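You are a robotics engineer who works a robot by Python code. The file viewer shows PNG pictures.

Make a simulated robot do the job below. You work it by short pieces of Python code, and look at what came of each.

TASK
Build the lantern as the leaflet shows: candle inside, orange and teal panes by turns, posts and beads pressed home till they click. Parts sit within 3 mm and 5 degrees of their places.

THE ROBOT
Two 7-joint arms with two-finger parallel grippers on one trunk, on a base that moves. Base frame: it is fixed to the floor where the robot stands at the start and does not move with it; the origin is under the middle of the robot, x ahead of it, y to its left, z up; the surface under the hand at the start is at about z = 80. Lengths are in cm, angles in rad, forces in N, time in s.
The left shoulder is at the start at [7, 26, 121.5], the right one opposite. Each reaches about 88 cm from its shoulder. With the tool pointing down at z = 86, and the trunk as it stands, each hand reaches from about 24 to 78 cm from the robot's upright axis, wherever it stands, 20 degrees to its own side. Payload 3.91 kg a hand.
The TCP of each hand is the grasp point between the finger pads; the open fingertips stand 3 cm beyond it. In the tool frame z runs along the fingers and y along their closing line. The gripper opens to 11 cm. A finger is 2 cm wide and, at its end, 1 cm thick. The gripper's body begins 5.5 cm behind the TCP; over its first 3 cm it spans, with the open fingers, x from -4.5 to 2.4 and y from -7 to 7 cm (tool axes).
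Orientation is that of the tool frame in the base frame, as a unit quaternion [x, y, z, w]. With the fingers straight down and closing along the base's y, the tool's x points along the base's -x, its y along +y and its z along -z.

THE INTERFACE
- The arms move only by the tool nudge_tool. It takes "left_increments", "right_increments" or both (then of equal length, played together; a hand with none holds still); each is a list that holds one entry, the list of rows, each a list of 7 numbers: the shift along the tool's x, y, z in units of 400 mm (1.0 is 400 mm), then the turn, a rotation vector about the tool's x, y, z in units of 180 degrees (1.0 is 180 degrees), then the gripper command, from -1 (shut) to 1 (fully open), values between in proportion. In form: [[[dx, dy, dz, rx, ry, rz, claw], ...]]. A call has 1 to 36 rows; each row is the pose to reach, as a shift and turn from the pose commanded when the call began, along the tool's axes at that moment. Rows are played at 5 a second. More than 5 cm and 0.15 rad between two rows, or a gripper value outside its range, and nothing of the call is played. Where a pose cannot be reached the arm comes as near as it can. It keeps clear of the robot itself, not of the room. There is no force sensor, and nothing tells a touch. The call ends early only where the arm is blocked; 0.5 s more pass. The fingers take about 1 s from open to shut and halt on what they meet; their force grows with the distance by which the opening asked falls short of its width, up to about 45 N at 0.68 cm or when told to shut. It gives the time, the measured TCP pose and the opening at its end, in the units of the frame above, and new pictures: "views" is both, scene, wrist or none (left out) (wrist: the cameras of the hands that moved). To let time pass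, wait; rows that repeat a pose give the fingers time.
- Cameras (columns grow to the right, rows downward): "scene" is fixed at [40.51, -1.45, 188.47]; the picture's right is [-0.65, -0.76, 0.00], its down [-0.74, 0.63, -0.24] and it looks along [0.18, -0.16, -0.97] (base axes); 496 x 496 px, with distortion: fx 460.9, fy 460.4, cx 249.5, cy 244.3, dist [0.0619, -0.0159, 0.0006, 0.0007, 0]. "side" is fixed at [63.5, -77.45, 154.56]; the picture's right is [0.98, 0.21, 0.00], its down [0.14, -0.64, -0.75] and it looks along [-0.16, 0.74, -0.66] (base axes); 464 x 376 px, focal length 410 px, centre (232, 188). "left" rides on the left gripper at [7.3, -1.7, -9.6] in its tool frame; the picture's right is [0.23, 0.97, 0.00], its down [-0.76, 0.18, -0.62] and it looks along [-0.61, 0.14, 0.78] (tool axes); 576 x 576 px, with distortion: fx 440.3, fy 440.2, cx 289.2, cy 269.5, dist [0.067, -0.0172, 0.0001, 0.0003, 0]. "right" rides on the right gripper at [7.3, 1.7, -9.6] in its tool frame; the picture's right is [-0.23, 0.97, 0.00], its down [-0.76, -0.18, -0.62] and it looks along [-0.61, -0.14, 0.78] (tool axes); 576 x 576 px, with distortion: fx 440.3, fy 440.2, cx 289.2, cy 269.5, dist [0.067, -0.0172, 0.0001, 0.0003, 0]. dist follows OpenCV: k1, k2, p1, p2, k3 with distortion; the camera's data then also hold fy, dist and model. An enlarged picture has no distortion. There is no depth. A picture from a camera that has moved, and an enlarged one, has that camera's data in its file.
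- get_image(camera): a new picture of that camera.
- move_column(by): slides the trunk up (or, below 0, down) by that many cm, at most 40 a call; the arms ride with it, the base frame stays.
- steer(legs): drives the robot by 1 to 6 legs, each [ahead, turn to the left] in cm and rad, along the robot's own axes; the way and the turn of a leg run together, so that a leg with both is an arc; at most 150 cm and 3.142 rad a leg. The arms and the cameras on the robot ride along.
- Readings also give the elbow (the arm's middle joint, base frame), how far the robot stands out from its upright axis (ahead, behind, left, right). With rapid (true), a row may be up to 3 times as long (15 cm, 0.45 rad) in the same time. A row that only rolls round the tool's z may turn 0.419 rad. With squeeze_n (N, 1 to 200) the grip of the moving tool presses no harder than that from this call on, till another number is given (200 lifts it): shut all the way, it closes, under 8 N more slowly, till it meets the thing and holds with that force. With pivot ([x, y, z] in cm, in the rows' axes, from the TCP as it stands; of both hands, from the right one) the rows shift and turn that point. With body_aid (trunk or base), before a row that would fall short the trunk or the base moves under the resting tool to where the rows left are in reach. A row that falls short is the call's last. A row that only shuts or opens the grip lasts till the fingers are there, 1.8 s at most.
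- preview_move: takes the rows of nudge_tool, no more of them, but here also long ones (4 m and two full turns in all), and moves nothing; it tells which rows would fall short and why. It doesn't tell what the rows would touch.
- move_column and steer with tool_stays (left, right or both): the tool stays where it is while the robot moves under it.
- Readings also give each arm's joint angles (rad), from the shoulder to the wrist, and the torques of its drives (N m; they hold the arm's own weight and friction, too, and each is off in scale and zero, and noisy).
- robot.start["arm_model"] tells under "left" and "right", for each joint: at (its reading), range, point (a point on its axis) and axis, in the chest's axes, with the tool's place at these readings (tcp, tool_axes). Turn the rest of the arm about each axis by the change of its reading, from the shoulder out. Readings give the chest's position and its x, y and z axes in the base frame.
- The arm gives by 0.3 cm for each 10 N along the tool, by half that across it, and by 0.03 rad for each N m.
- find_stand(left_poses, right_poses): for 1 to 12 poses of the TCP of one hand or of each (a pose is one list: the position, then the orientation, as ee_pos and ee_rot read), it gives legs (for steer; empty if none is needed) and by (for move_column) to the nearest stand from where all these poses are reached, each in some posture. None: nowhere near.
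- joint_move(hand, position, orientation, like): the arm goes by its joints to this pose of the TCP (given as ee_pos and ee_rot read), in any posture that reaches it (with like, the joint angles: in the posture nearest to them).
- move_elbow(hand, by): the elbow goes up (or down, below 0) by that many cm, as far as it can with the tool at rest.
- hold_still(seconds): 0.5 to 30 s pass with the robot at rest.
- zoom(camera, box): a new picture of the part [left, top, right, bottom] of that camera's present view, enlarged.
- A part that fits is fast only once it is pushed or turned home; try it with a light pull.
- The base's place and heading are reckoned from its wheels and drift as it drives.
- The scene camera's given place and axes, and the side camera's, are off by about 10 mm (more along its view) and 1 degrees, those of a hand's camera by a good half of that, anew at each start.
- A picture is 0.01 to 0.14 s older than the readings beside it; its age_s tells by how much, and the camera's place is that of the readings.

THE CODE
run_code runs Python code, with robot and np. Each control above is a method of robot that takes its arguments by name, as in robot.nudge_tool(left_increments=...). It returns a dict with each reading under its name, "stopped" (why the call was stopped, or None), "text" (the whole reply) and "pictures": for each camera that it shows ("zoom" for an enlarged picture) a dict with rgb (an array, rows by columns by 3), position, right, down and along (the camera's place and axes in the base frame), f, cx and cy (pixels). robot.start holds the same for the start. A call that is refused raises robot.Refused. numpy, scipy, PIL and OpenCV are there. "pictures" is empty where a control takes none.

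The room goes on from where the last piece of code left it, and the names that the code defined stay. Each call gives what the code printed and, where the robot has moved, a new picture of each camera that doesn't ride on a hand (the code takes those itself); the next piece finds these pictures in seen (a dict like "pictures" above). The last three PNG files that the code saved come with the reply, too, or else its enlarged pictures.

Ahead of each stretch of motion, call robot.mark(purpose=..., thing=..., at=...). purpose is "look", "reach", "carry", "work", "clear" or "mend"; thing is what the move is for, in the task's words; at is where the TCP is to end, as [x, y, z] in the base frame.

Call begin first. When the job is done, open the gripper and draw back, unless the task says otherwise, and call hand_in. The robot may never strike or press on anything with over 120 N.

Request:
begin()

```text
The code runs in /workdir/runs/start0.
t: 0.0
left_ee_pos: [58.33, 11.52, 107.75]
left_ee_rot: [0.0, 1.0, 0.0, 0.001]
left_finger_gap: 11.02
left_joint angles: [1.957, 0.175, -1.845, 1.346, -1.459, 0.414, 2.712]
left_joint torques: [26.75, 1.32, 8.27, -1.7, 0.18, 0.13, 0.13]
left_elbow: [42.53, 29.78, 134.83]
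right_ee_pos: [45.78, -42.48, 112.46]
right_ee_rot: [0.0, 1.0, 0.0, 0.0]
right_finger_gap: 11.03
right_joint angles: [-0.461, 2.456, 0.335, 1.943, -0.969, 0.595, 2.498]
right_joint torques: [13.29, 10.2, 5.61, -4.14, 0.06, 0.01, 0.0]
right_elbow: [22.89, -49.25, 146.94]
trunk travel left (down, up): [-72.5, 21.5]
robot x, y, heading: [0.04, 0.12, 0.006]
stands out: [63.4, 28.4, 37.2, 57.4]
chest position: [0.08, -0.09, 121.53]
chest axes: [[1.0, 0.0, -0.0002], [0.0, 1.0, 0.0001], [0.0002, -0.0001, 1.0]]
at 0 s; pictures: scene, side
```

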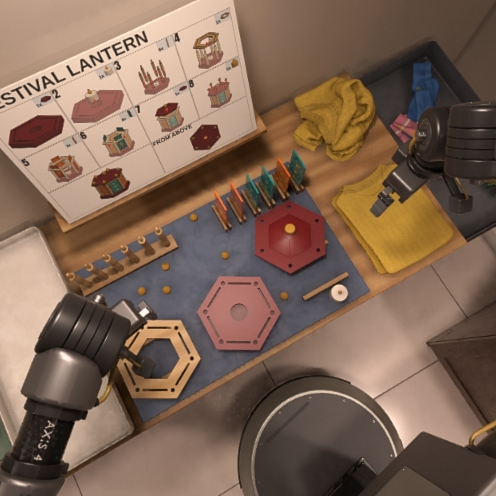

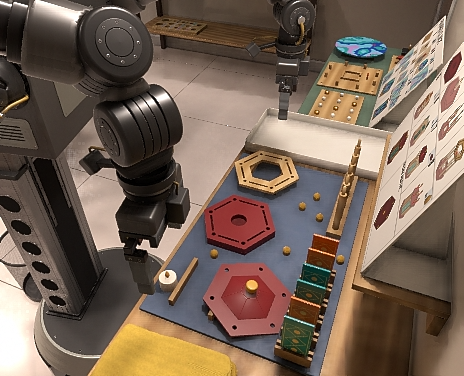

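```python
import cv2, numpy as np
from PIL import Image
print(robot.start.keys())
for k,v in robot.start['pictures'].items():
    print(k,{a:b for a,b in v.items() if a!='rgb'})
print(robot.start['arm_model'])
def save(p,name):
    Image.fromarray(np.asarray(p['rgb']).astype(np.uint8)).save(name)
r=robot.zoom(camera='scene',box=[0,0,270,230])
print(r['text'])
save(r['pictures']['zoom'],'a.png')
print({a:b for a,b in r['pictures']['zoom'].items() if a!='rgb'})
r=robot.zoom(camera='scene',box=[0,70,130,200])
save(r['pictures']['zoom'],'b.png')
r=robot.zoom(camera='scene',box=[120,10,250,140])
save(r['pictures']['zoom'],'c.png')
```

```text
dict_keys(['stopped', 'text', 't', 'left_ee_pos', 'left_ee_rot', 'left_finger_gap', 'left_joint angles', 'left_joint torques', 'left_elbow', 'right_ee_pos', 'right_ee_rot', 'right_finger_gap', 'right_joint angles', 'right_joint torques', 'right_elbow', 'trunk travel left (down, up)', 'robot x, y, heading', 'stands out', 'chest position', 'chest axes', 'pictures', 'arm_model'])
scene {'position': array([ 40.51,  -1.45, 188.47]), 'right': array([-0.648 , -0.7617,  0.    ]), 'down': array([-0.7394,  0.629 , -0.2401]), 'along': array([ 0.1829, -0.1556, -0.9708]), 'f': 460.9, 'cx': 249.5, 'cy': 244.3, 'fy': 460.4, 'dist': array([ 0.0619, -0.0159,  0.0006,  0.0007,  0.    ]), 'model': 'radial', 'age_s': 0.109}
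right {'position': array([ 38.52, -40.75, 121.98]), 'right': array([ 2.265e-01,  9.740e-01, -9.000e-04]), 'down': array([ 0.7623, -0.1767,  0.6227]), 'along': array([ 0.6063, -0.1418, -0.7825]), 'f': 440.3, 'cx': 289.2, 'cy': 269.5, 'fy': 440.2, 'dist': array([ 0.067 , -0.0172,  0.0001,  0.0003,  0.    ]), 'model': 'radial', 'age_s': 0.13}
left {'position': array([ 51.08,   9.89, 117.27]), 'right': array([-2.269e-01,  9.739e-01, -1.000e-04]), 'down': array([0.762 , 0.1776, 0.6227]), 'along': array([ 0.6065,  0.1412, -0.7825]), 'f': 440.3, 'cx': 289.2, 'cy': 269.5, 'fy': 440.2, 'dist': array([ 0.067 , -0.0172,  0.0001,  0.0003,  0.    ]), 'model': 'radial', 'age_s': 0.11}
side {'position': array([ 63.5 , -77.45, 154.56]), 'right': array([0.9783, 0.207 , 0.    ]), 'down': array([ 0.1359, -0.6427, -0.754 ]), 'along': array([-0.156 ,  0.7377, -0.6569]), 'f': 409.9, 'cx': 232.0, 'cy': 188.0, 'age_s': 0.134}
{'left': {'at': [1.95599, 0.17541, -1.84534, 1.34617, -1.45997, 0.41434, 2.71224], 'range': [[-1.15192, 2.96706], [-0.40143, 2.56563], [-2.56563, 2.56563], [0.03491, 2.51327], [-1.46608, 1.46608], [-2.00713, 2.00713], [-3.00197, 3.00197]], 'point': [[6.98, 18.8, 0.01], [6.98, 26.03, 0.0], [17.34, 28.01, 4.21], [42.3, 29.7, 13.43], [55.42, 10.34, 12.34], [58.26, 11.63, 5.24], [58.27, 11.63, -0.26]], 'axis': [[0.0, -1.0, 0.0001], [-0.376, 0.0001, 0.9266], [-0.9124, -0.1745, -0.3702], [0.3181, 0.2668, -0.9098], [-0.8322, -0.3812, -0.4027], [-0.4162, 0.9093, -0.0005], [-0.0003, 0.0004, 1.0]], 'slides': [False, False, False, False, False, False, False], 'tcp': [58.27, 11.63, -13.76], 'tool_axes': [[-1.0, 0.0, -0.0003], [0.0, 1.0, -0.0004], [0.0003, -0.0004, -1.0]]}, 'right': {'at': [-0.46007, 2.45515, 0.33545, 1.94308, -0.96936, 0.59551, 2.49669], 'range': [[-1.15192, 2.96706],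 [-0.40143, 2.56563], [-2.56563, 2.56563], [0.03491, 2.51327], [-1.46608, 1.46608], [-2.00713, 2.00713], [-3.00197, 3.00197]], 'point': [[6.98, -18.76, 0.01], [6.98, -26.0, 0.01], [10.88, -33.19, 7.88], [22.88, -49.19, 25.52], [42.33, -39.88, 16.4], [45.8, -42.49, 9.98], [45.8, -42.5, 4.48]], 'axis': [[0.0, -1.0, 0.0001], [-0.8961, 0.0001, 0.4438], [0.3433, -0.6337, 0.6932], [-0.0294, 0.7305, 0.6823], [0.6613, -0.4976, 0.5613], [0.6014, 0.799, -0.0001], [0.0003, -0.0003, -1.0]], 'slides': [False, False, False, False, False, False, False], 'tcp': [45.81, -42.5, -9.02], 'tool_axes': [[-1.0, 0.0003, -0.0003], [0.0003, 1.0, -0.0003], [0.0003, -0.0003, -1.0]]}}
1.86 times; it has an f, cx and cy of its own
{'position': array([ 40.51,  -1.45, 188.47]), 'right': array([-0.648 , -0.7617,  0.    ]), 'down': array([-0.7394,  0.629 , -0.2401]), 'along': array([ 0.1829, -0.1556, -0.9708]), 'f': 858.7, 'cx': 457.7, 'cy': 462.7, 'age_s': 0.109}
at 0 s; pictures: a.png, b.png, c.png
```

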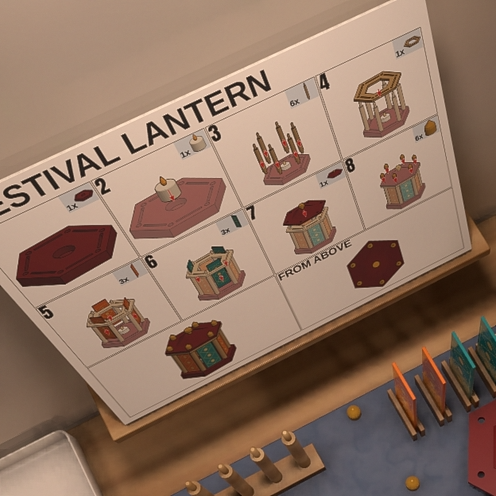

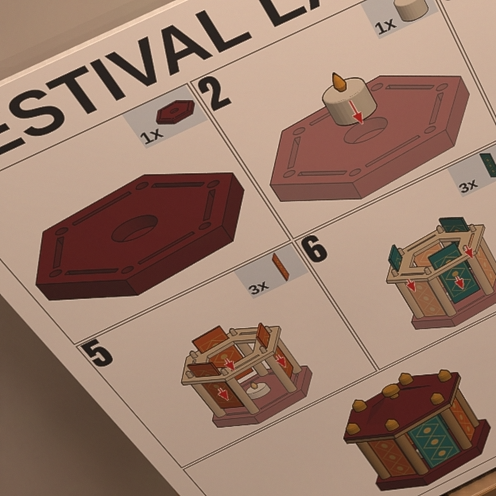

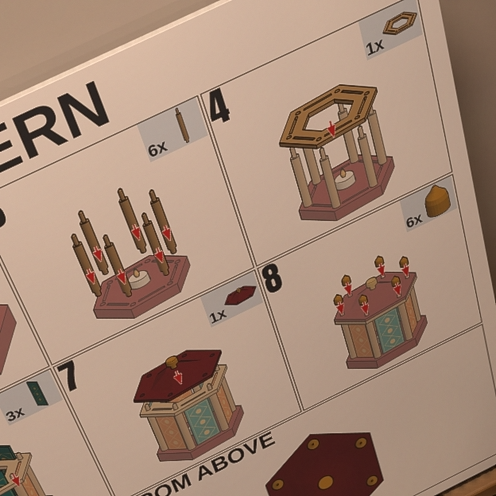

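```python
r=robot.zoom(camera='scene',box=[50,190,230,370])
save(r['pictures']['zoom'],'a.png')
r=robot.zoom(camera='scene',box=[190,140,370,320])
save(r['pictures']['zoom'],'b.png')
r=robot.zoom(camera='scene',box=[110,260,290,440])
save(r['pictures']['zoom'],'c.png')
```

```text
at 0 s; pictures: a.png, b.png, c.png
```

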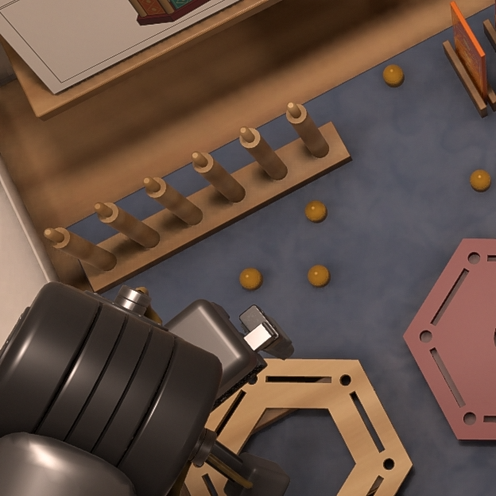

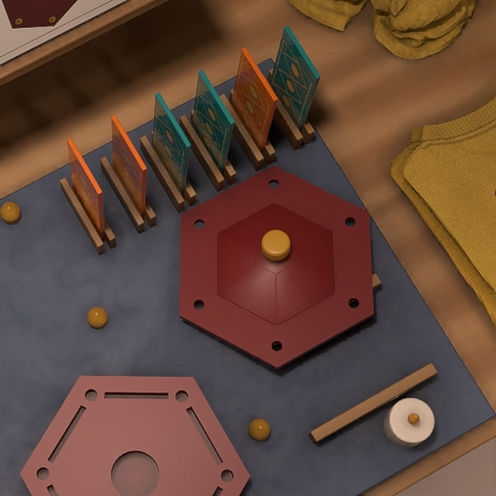

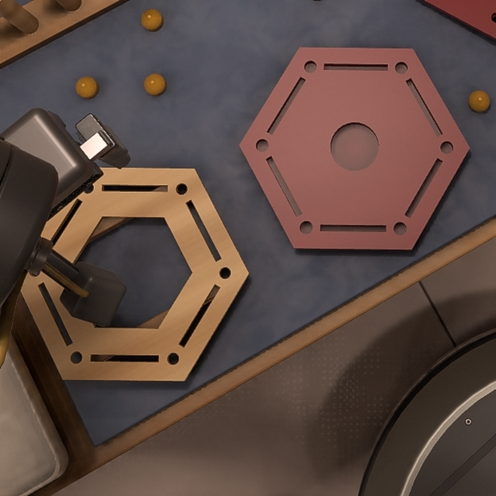

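```python
r=robot.zoom(camera='side',box=[220,120,380,260])
save(r['pictures']['zoom'],'a.png')
r=robot.zoom(camera='side',box=[200,225,370,375])
save(r['pictures']['zoom'],'b.png')
r=robot.zoom(camera='side',box=[140,180,300,320])
save(r['pictures']['zoom'],'c.png')
```

```text
at 0 s; pictures: a.png, b.png, c.png
```

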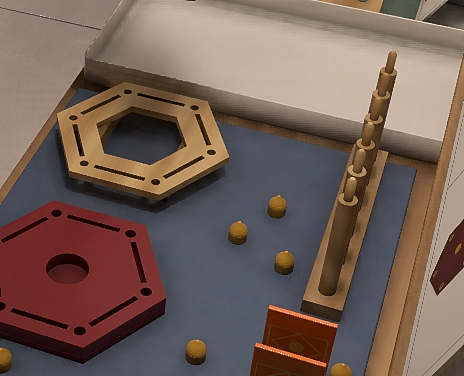

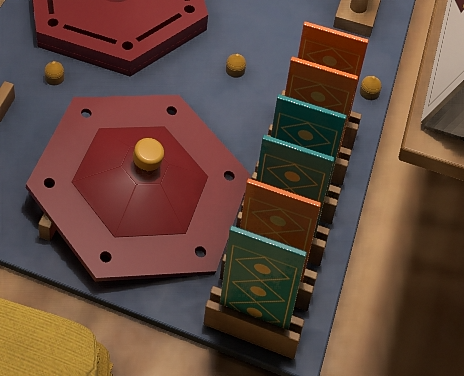

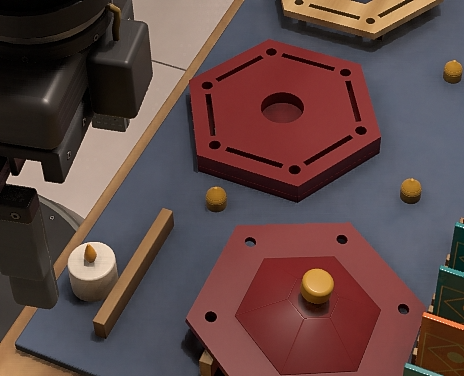

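```python
r=robot.get_image(camera='left')
save(r['pictures']['left'],'a.png')
r=robot.get_image(camera='right')
save(r['pictures']['right'],'b.png')
```

```text
at 0 s; pictures: a.png, b.png
```

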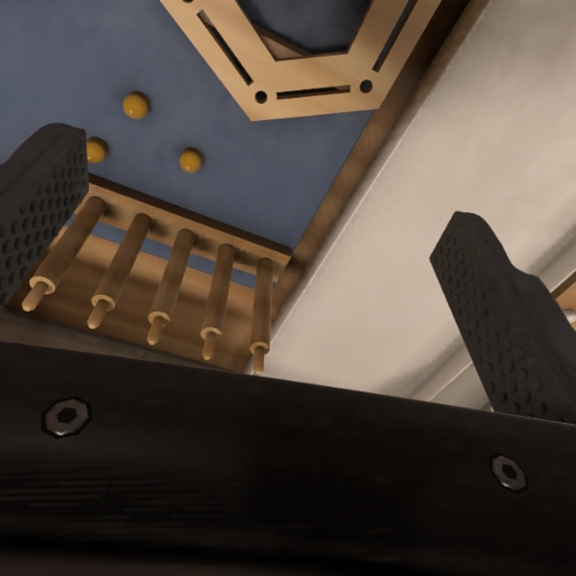

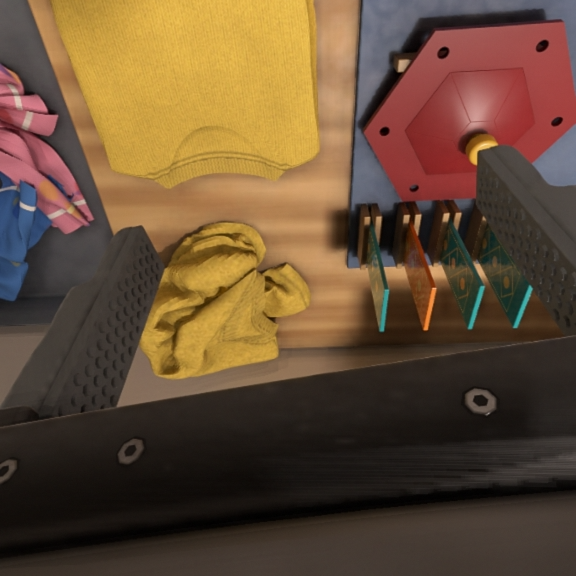

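```python
def z(cam,box,name=None,scale=1):
    r=robot.zoom(camera=cam,box=[int(b) for b in box]); p=r['pictures']['zoom']
    if name:
        im=Image.fromarray(np.asarray(p['rgb']).astype(np.uint8))
        if scale!=1: im=im.resize((int(im.width*scale),int(im.height*scale)),Image.BICUBIC)
        im.save(name)
    return p
z('scene',[115,35,195,115],'a.png',2)
z('scene',[35,125,135,215],'b.png',2)
z('scene',[150,75,240,165],'c.png',2)
```

```text
at 0 s; pictures: a.png, b.png, c.png
```

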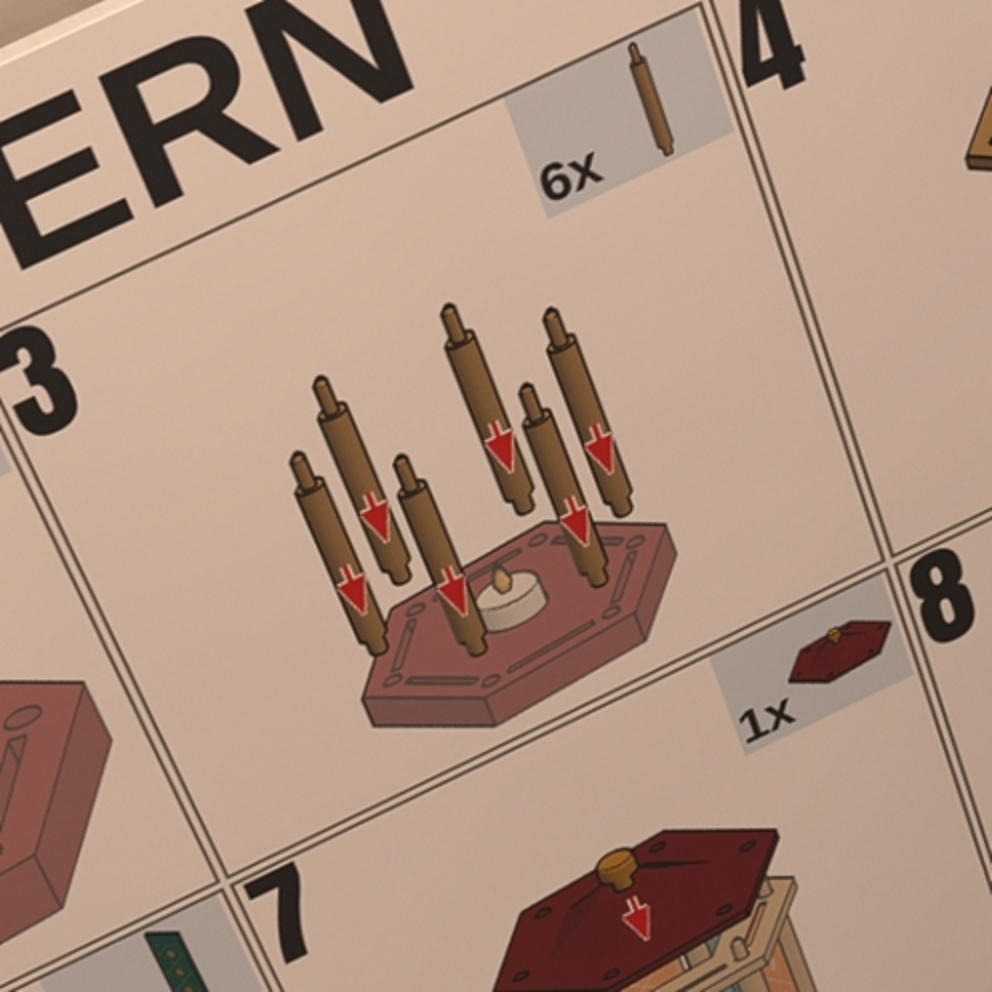

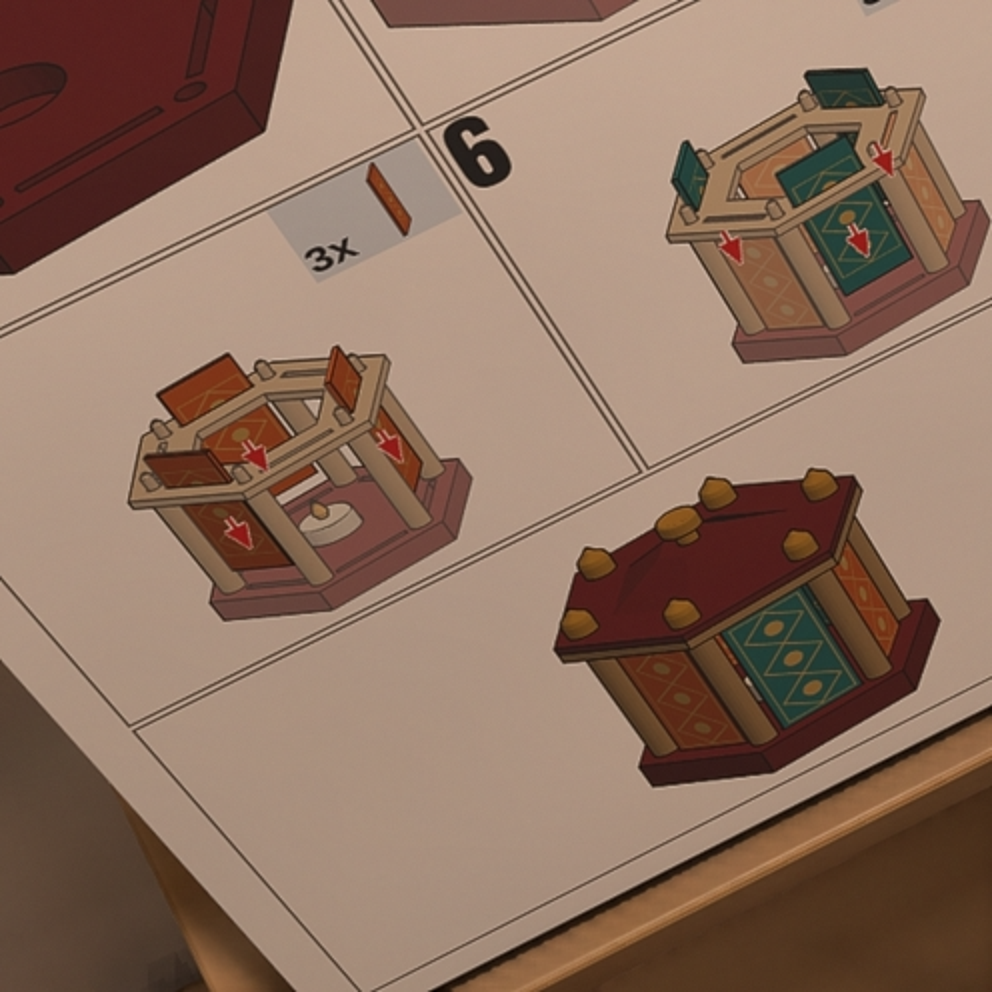

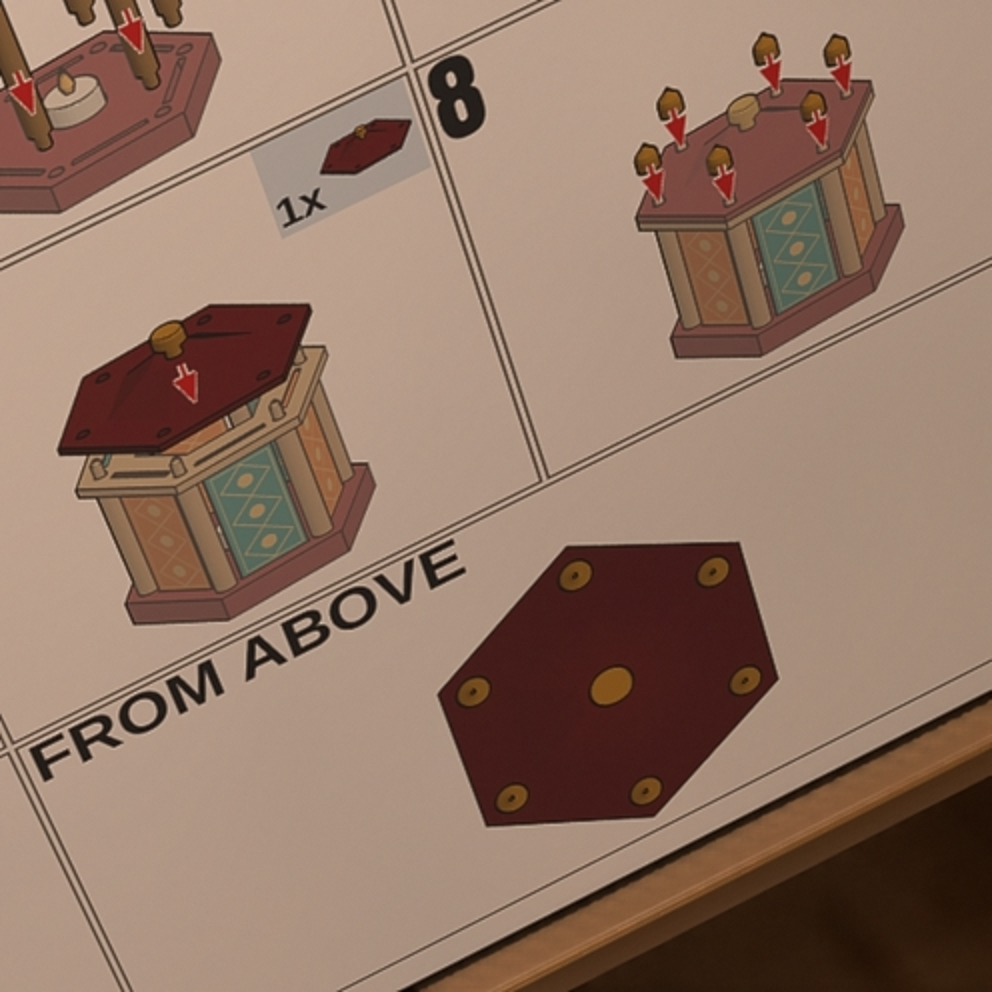

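```python
from scipy.spatial.transform import Rotation as Rot
from scipy.optimize import least_squares
import pickle, time
SIZE={'scene':(496,496),'side':(464,376),'left':(576,576),'right':(576,576)}
F0={'scene':460.9,'side':409.9,'left':440.3,'right':440.3}
def mosaic(cam,box,k=6):
    W,H=SIZE[cam]
    tw,th=int(W/k),int(H/k)
    f=F0[cam]*k
    xs=np.linspace(box[0],box[2]-tw,max(1,int(np.ceil((box[2]-box[0]-tw)/(tw*0.88)))+1))
    ys=np.linspace(box[1],box[3]-th,max(1,int(np.ceil((box[3]-box[1]-th)/(th*0.88)))+1))
    tiles=[]
    for y in ys:
        for x in xs:
            tiles.append(robot.zoom(camera=cam,box=[int(x),int(y),int(x)+tw,int(y)+th])['pictures']['zoom'])
    lo=np.min([[-t['cx']/t['f'],-t['cy']/t['f']] for t in tiles],0)
    hi=np.max([[(t['rgb'].shape[1]-t['cx'])/t['f'],(t['rgb'].shape[0]-t['cy'])/t['f']] for t in tiles],0)
    cx,cy=-lo*f; w,h=((hi-lo)*f).astype(int)
    acc=np.zeros((h,w,3),np.float32); ws=np.zeros((h,w),np.float32)
    for t in tiles:
        s=f/t['f']; M=np.array([[s,0,cx-s*t['cx']],[0,s,cy-s*t['cy']]])
        im=np.asarray(t['rgb']).astype(np.float32)
        hh,ww=im.shape[:2]
        wt=np.outer(np.minimum(np.arange(hh),np.arange(hh)[::-1]).clip(0,30),np.minimum(np.arange(ww),np.arange(ww)[::-1]).clip(0,30)).astype(np.float32)
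        a=cv2.warpAffine(im,M,(w,h),flags=cv2.INTER_LINEAR); b=cv2.warpAffine(wt,M,(w,h),flags=cv2.INTER_LINEAR)
        acc+=a*b[...,None]; ws+=b
    out={kk:tiles[0][kk] for kk in('position','right','down','along')}
    out.update(rgb=(acc/np.maximum(ws,1e-6)[...,None]).clip(0,255).astype(np.uint8),f=f,cx=cx,cy=cy,cam=cam)
    return out
t0=time.time()
S0=mosaic('scene',[50,135,375,415])
D0=mosaic('side',[140,125,380,375])
print(time.time()-t0,S0['rgb'].shape,D0['rgb'].shape,S0['cx'],S0['cy'],D0['cx'],D0['cy'])
save(S0,'a.png'); save(D0,'b.png')
```

```text
35.068440675735474 (1673, 1939, 3) (1502, 1439, 3) 1188.8875853928967 654.8562336498834 551.9760991012873 379.1350983726014
at 0 s; pictures: a.png, b.png
```

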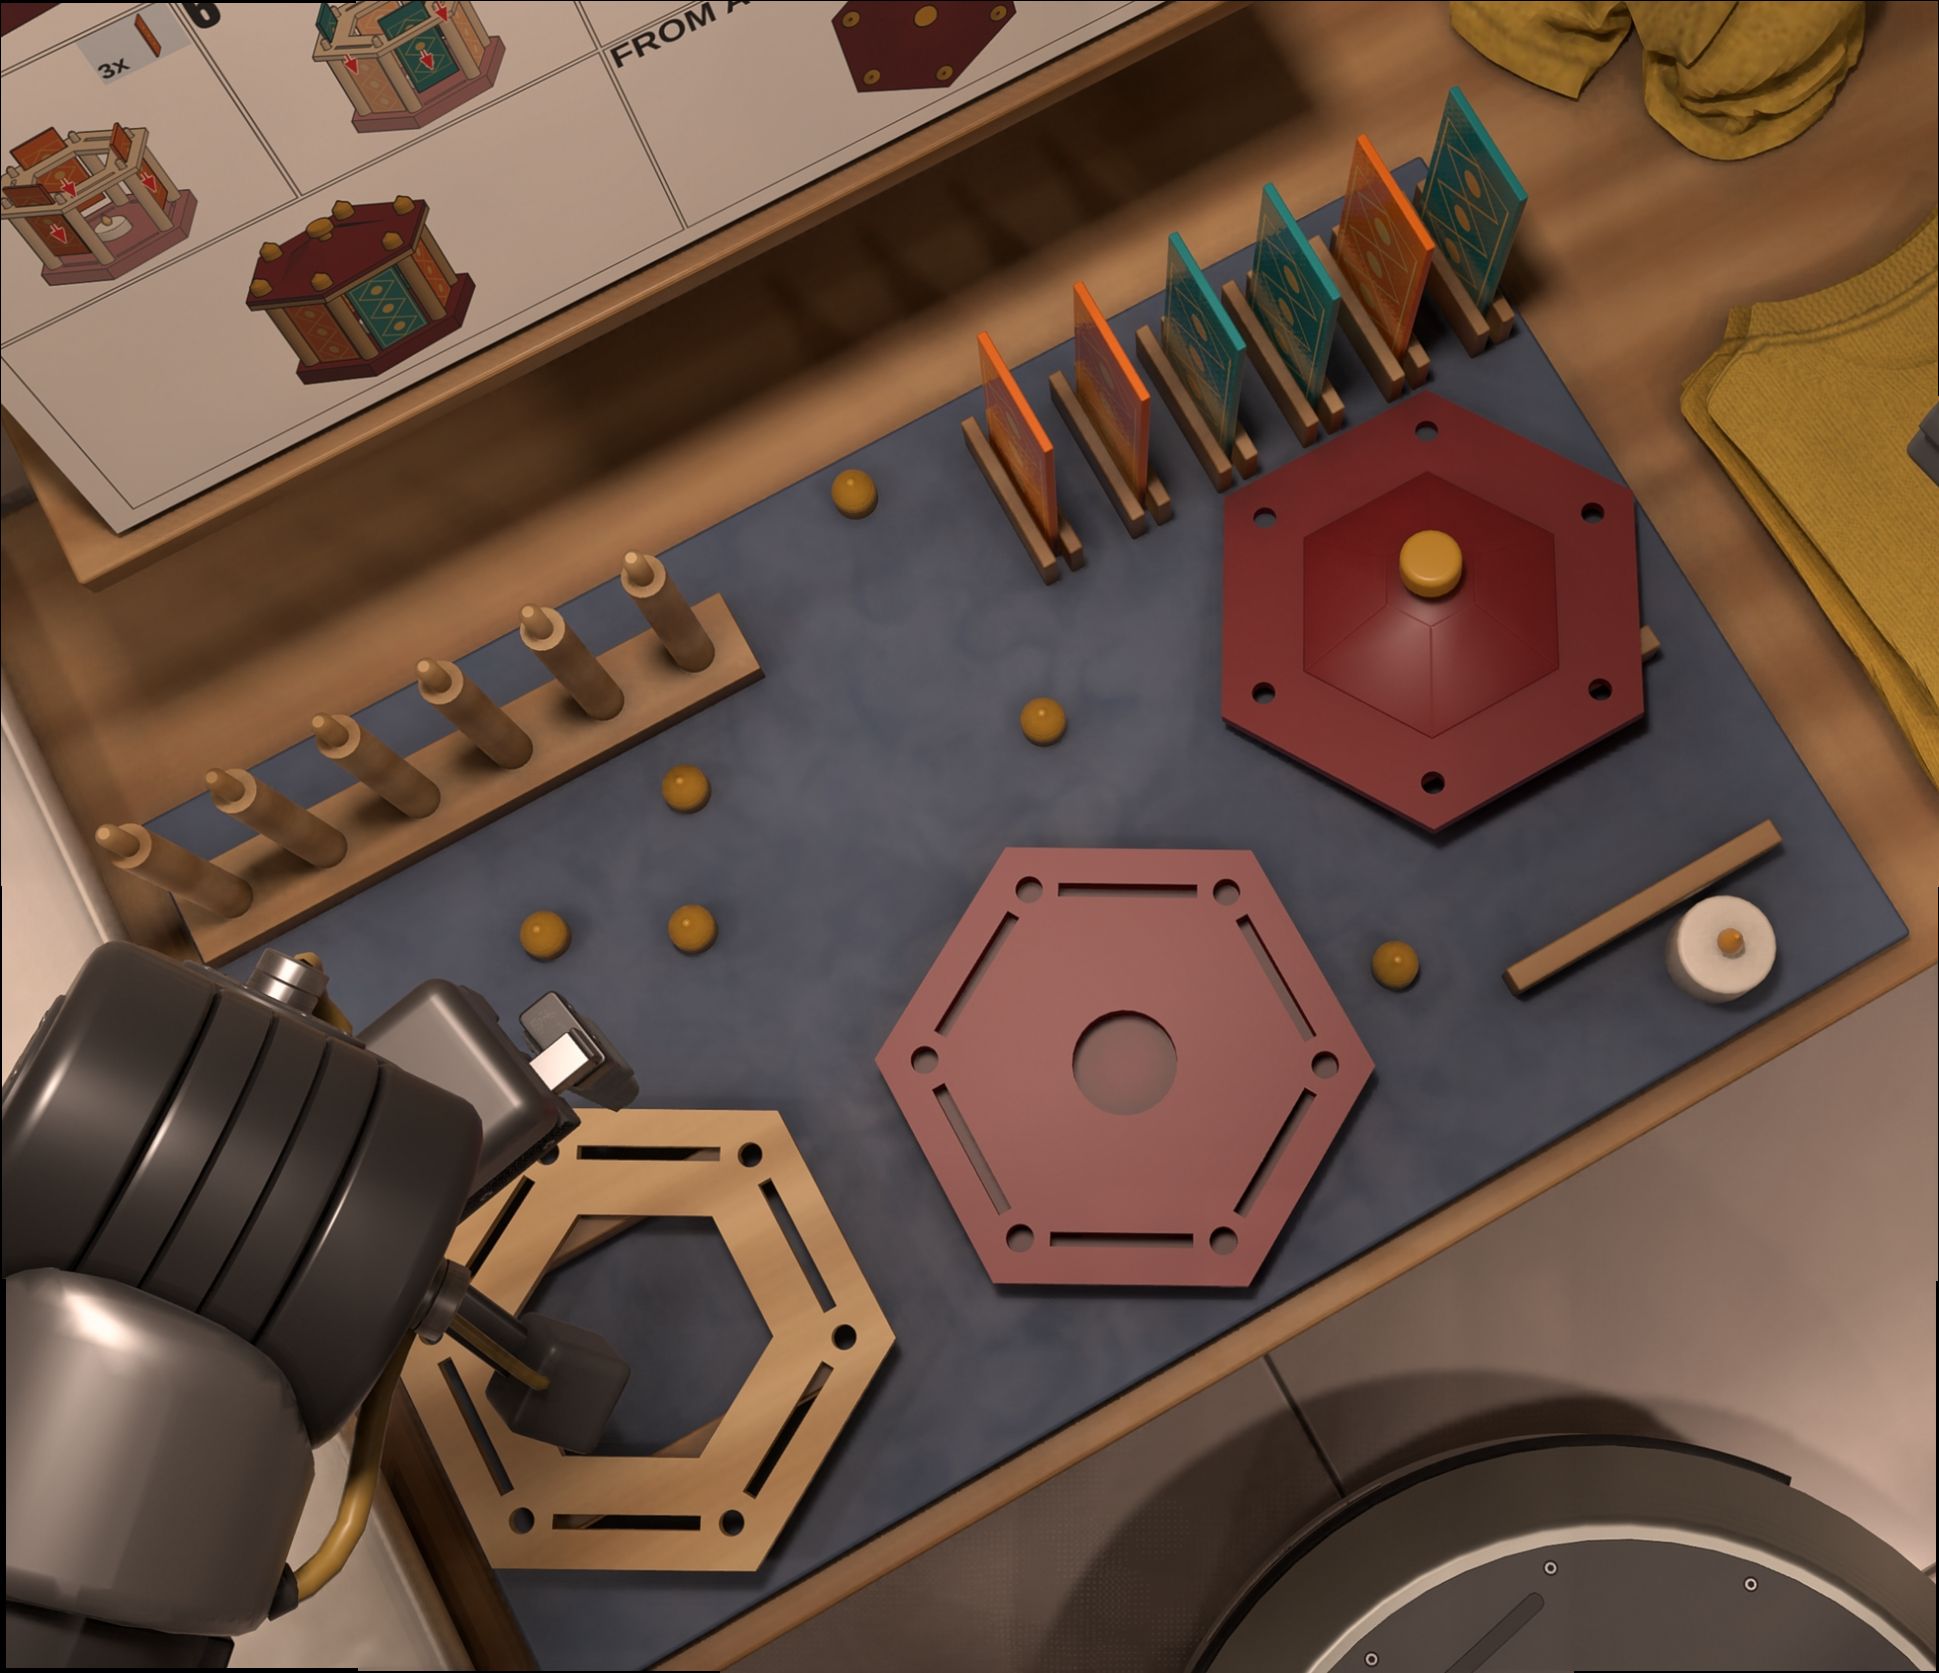

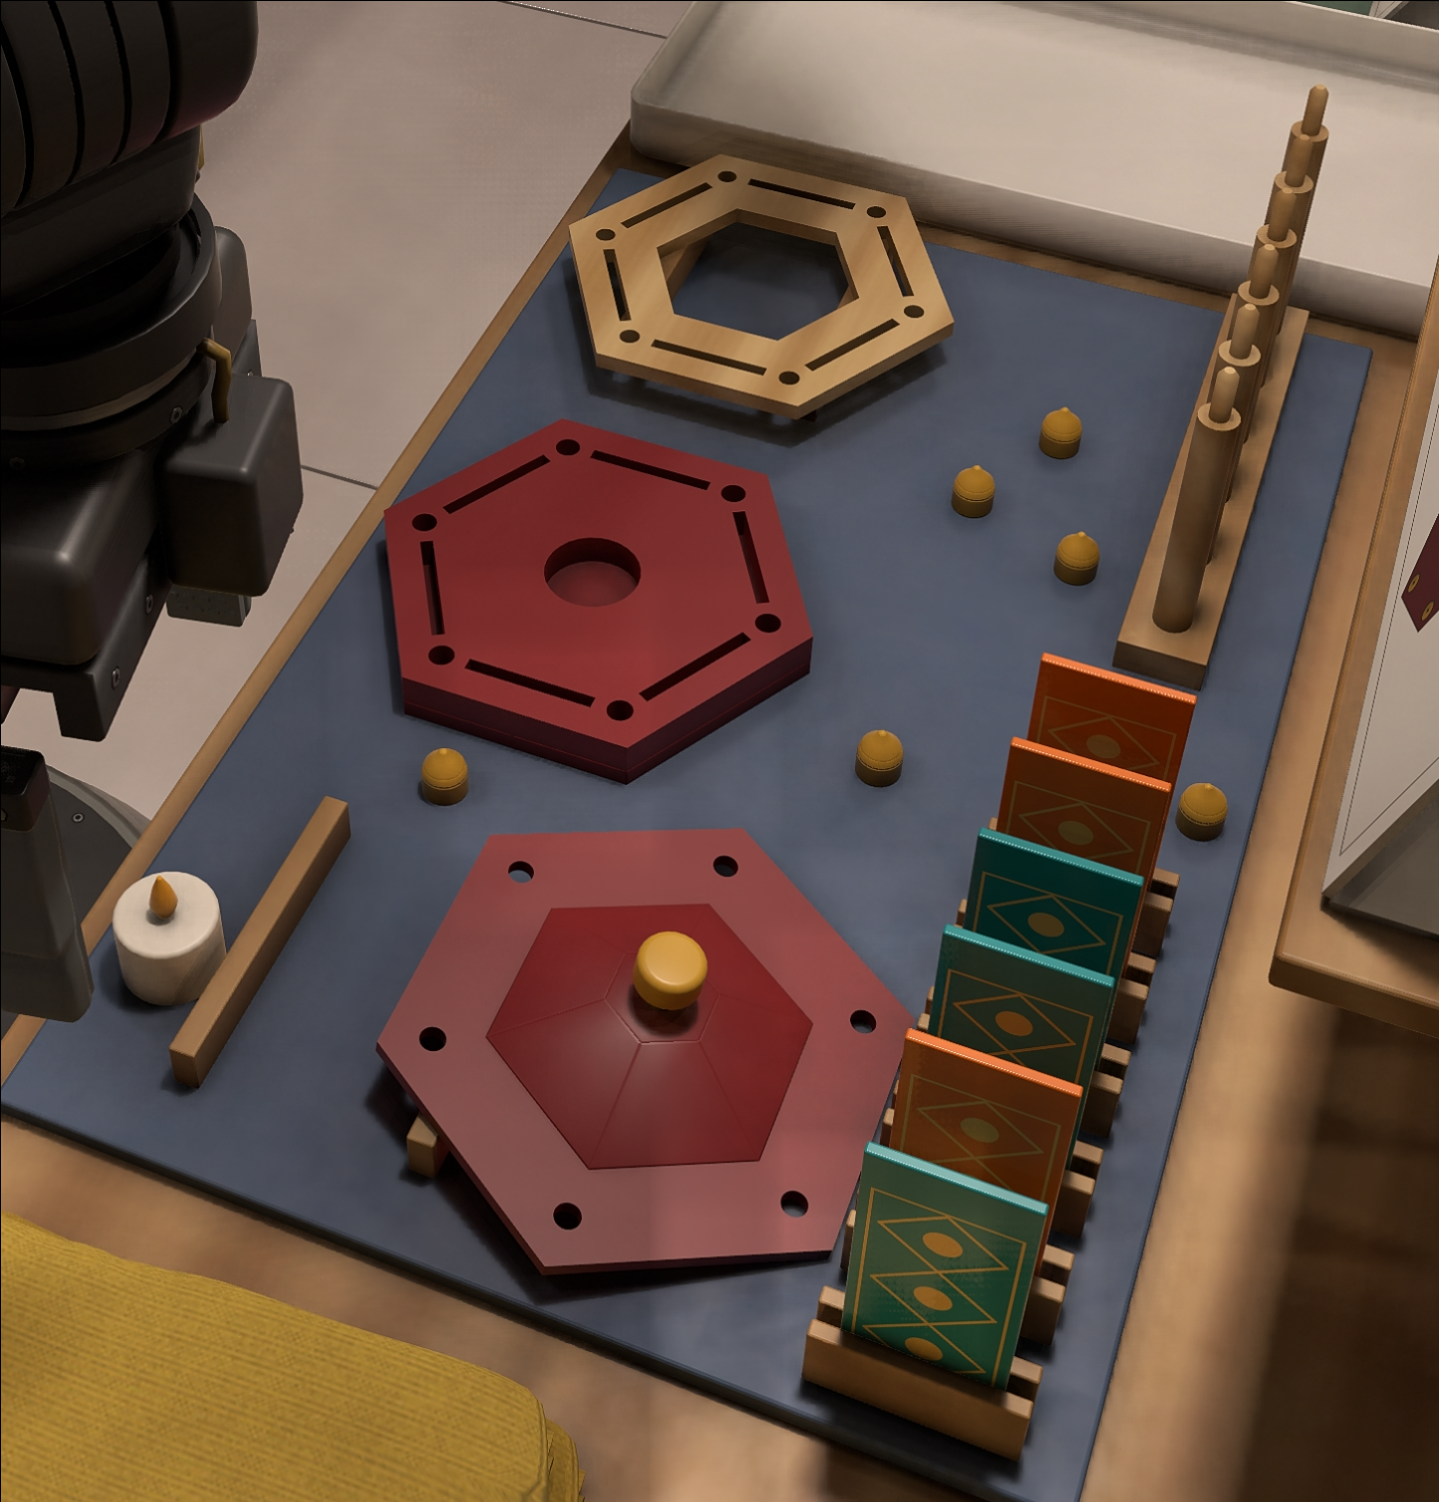

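```python
t0=time.time()
L0=mosaic('left',[0,0,576,400],3)
R0=mosaic('right',[0,0,576,400],3)
print(time.time()-t0)
save(L0,'a.png'); save(R0,'b.png')
print({a:b for a,b in L0.items() if a!='rgb'})
print({a:b for a,b in R0.items() if a!='rgb'})
r=robot.get_image(camera='left'); print(r['text']); print(r.keys())
```

```text
27.224286794662476
{'position': array([ 51.08,   9.89, 117.27]), 'right': array([-2.269e-01,  9.739e-01, -1.000e-04]), 'down': array([0.762 , 0.1776, 0.6227]), 'along': array([ 0.6065,  0.1412, -0.7825]), 'f': 1320.9, 'cx': np.float64(853.9522667468613), 'cy': np.float64(796.1073218304577), 'cam': 'left'}
{'position': array([ 38.52, -40.75, 121.98]), 'right': array([ 2.265e-01,  9.740e-01, -9.000e-04]), 'down': array([ 0.7623, -0.1767,  0.6227]), 'along': array([ 0.6063, -0.1418, -0.7825]), 'f': 1320.9, 'cx': np.float64(853.9522667468613), 'cy': np.float64(796.1073218304577), 'cam': 'right'}
taken
dict_keys(['stopped', 'text', 'taken', 'pictures'])
at 0 s; pictures: a.png, b.png
```

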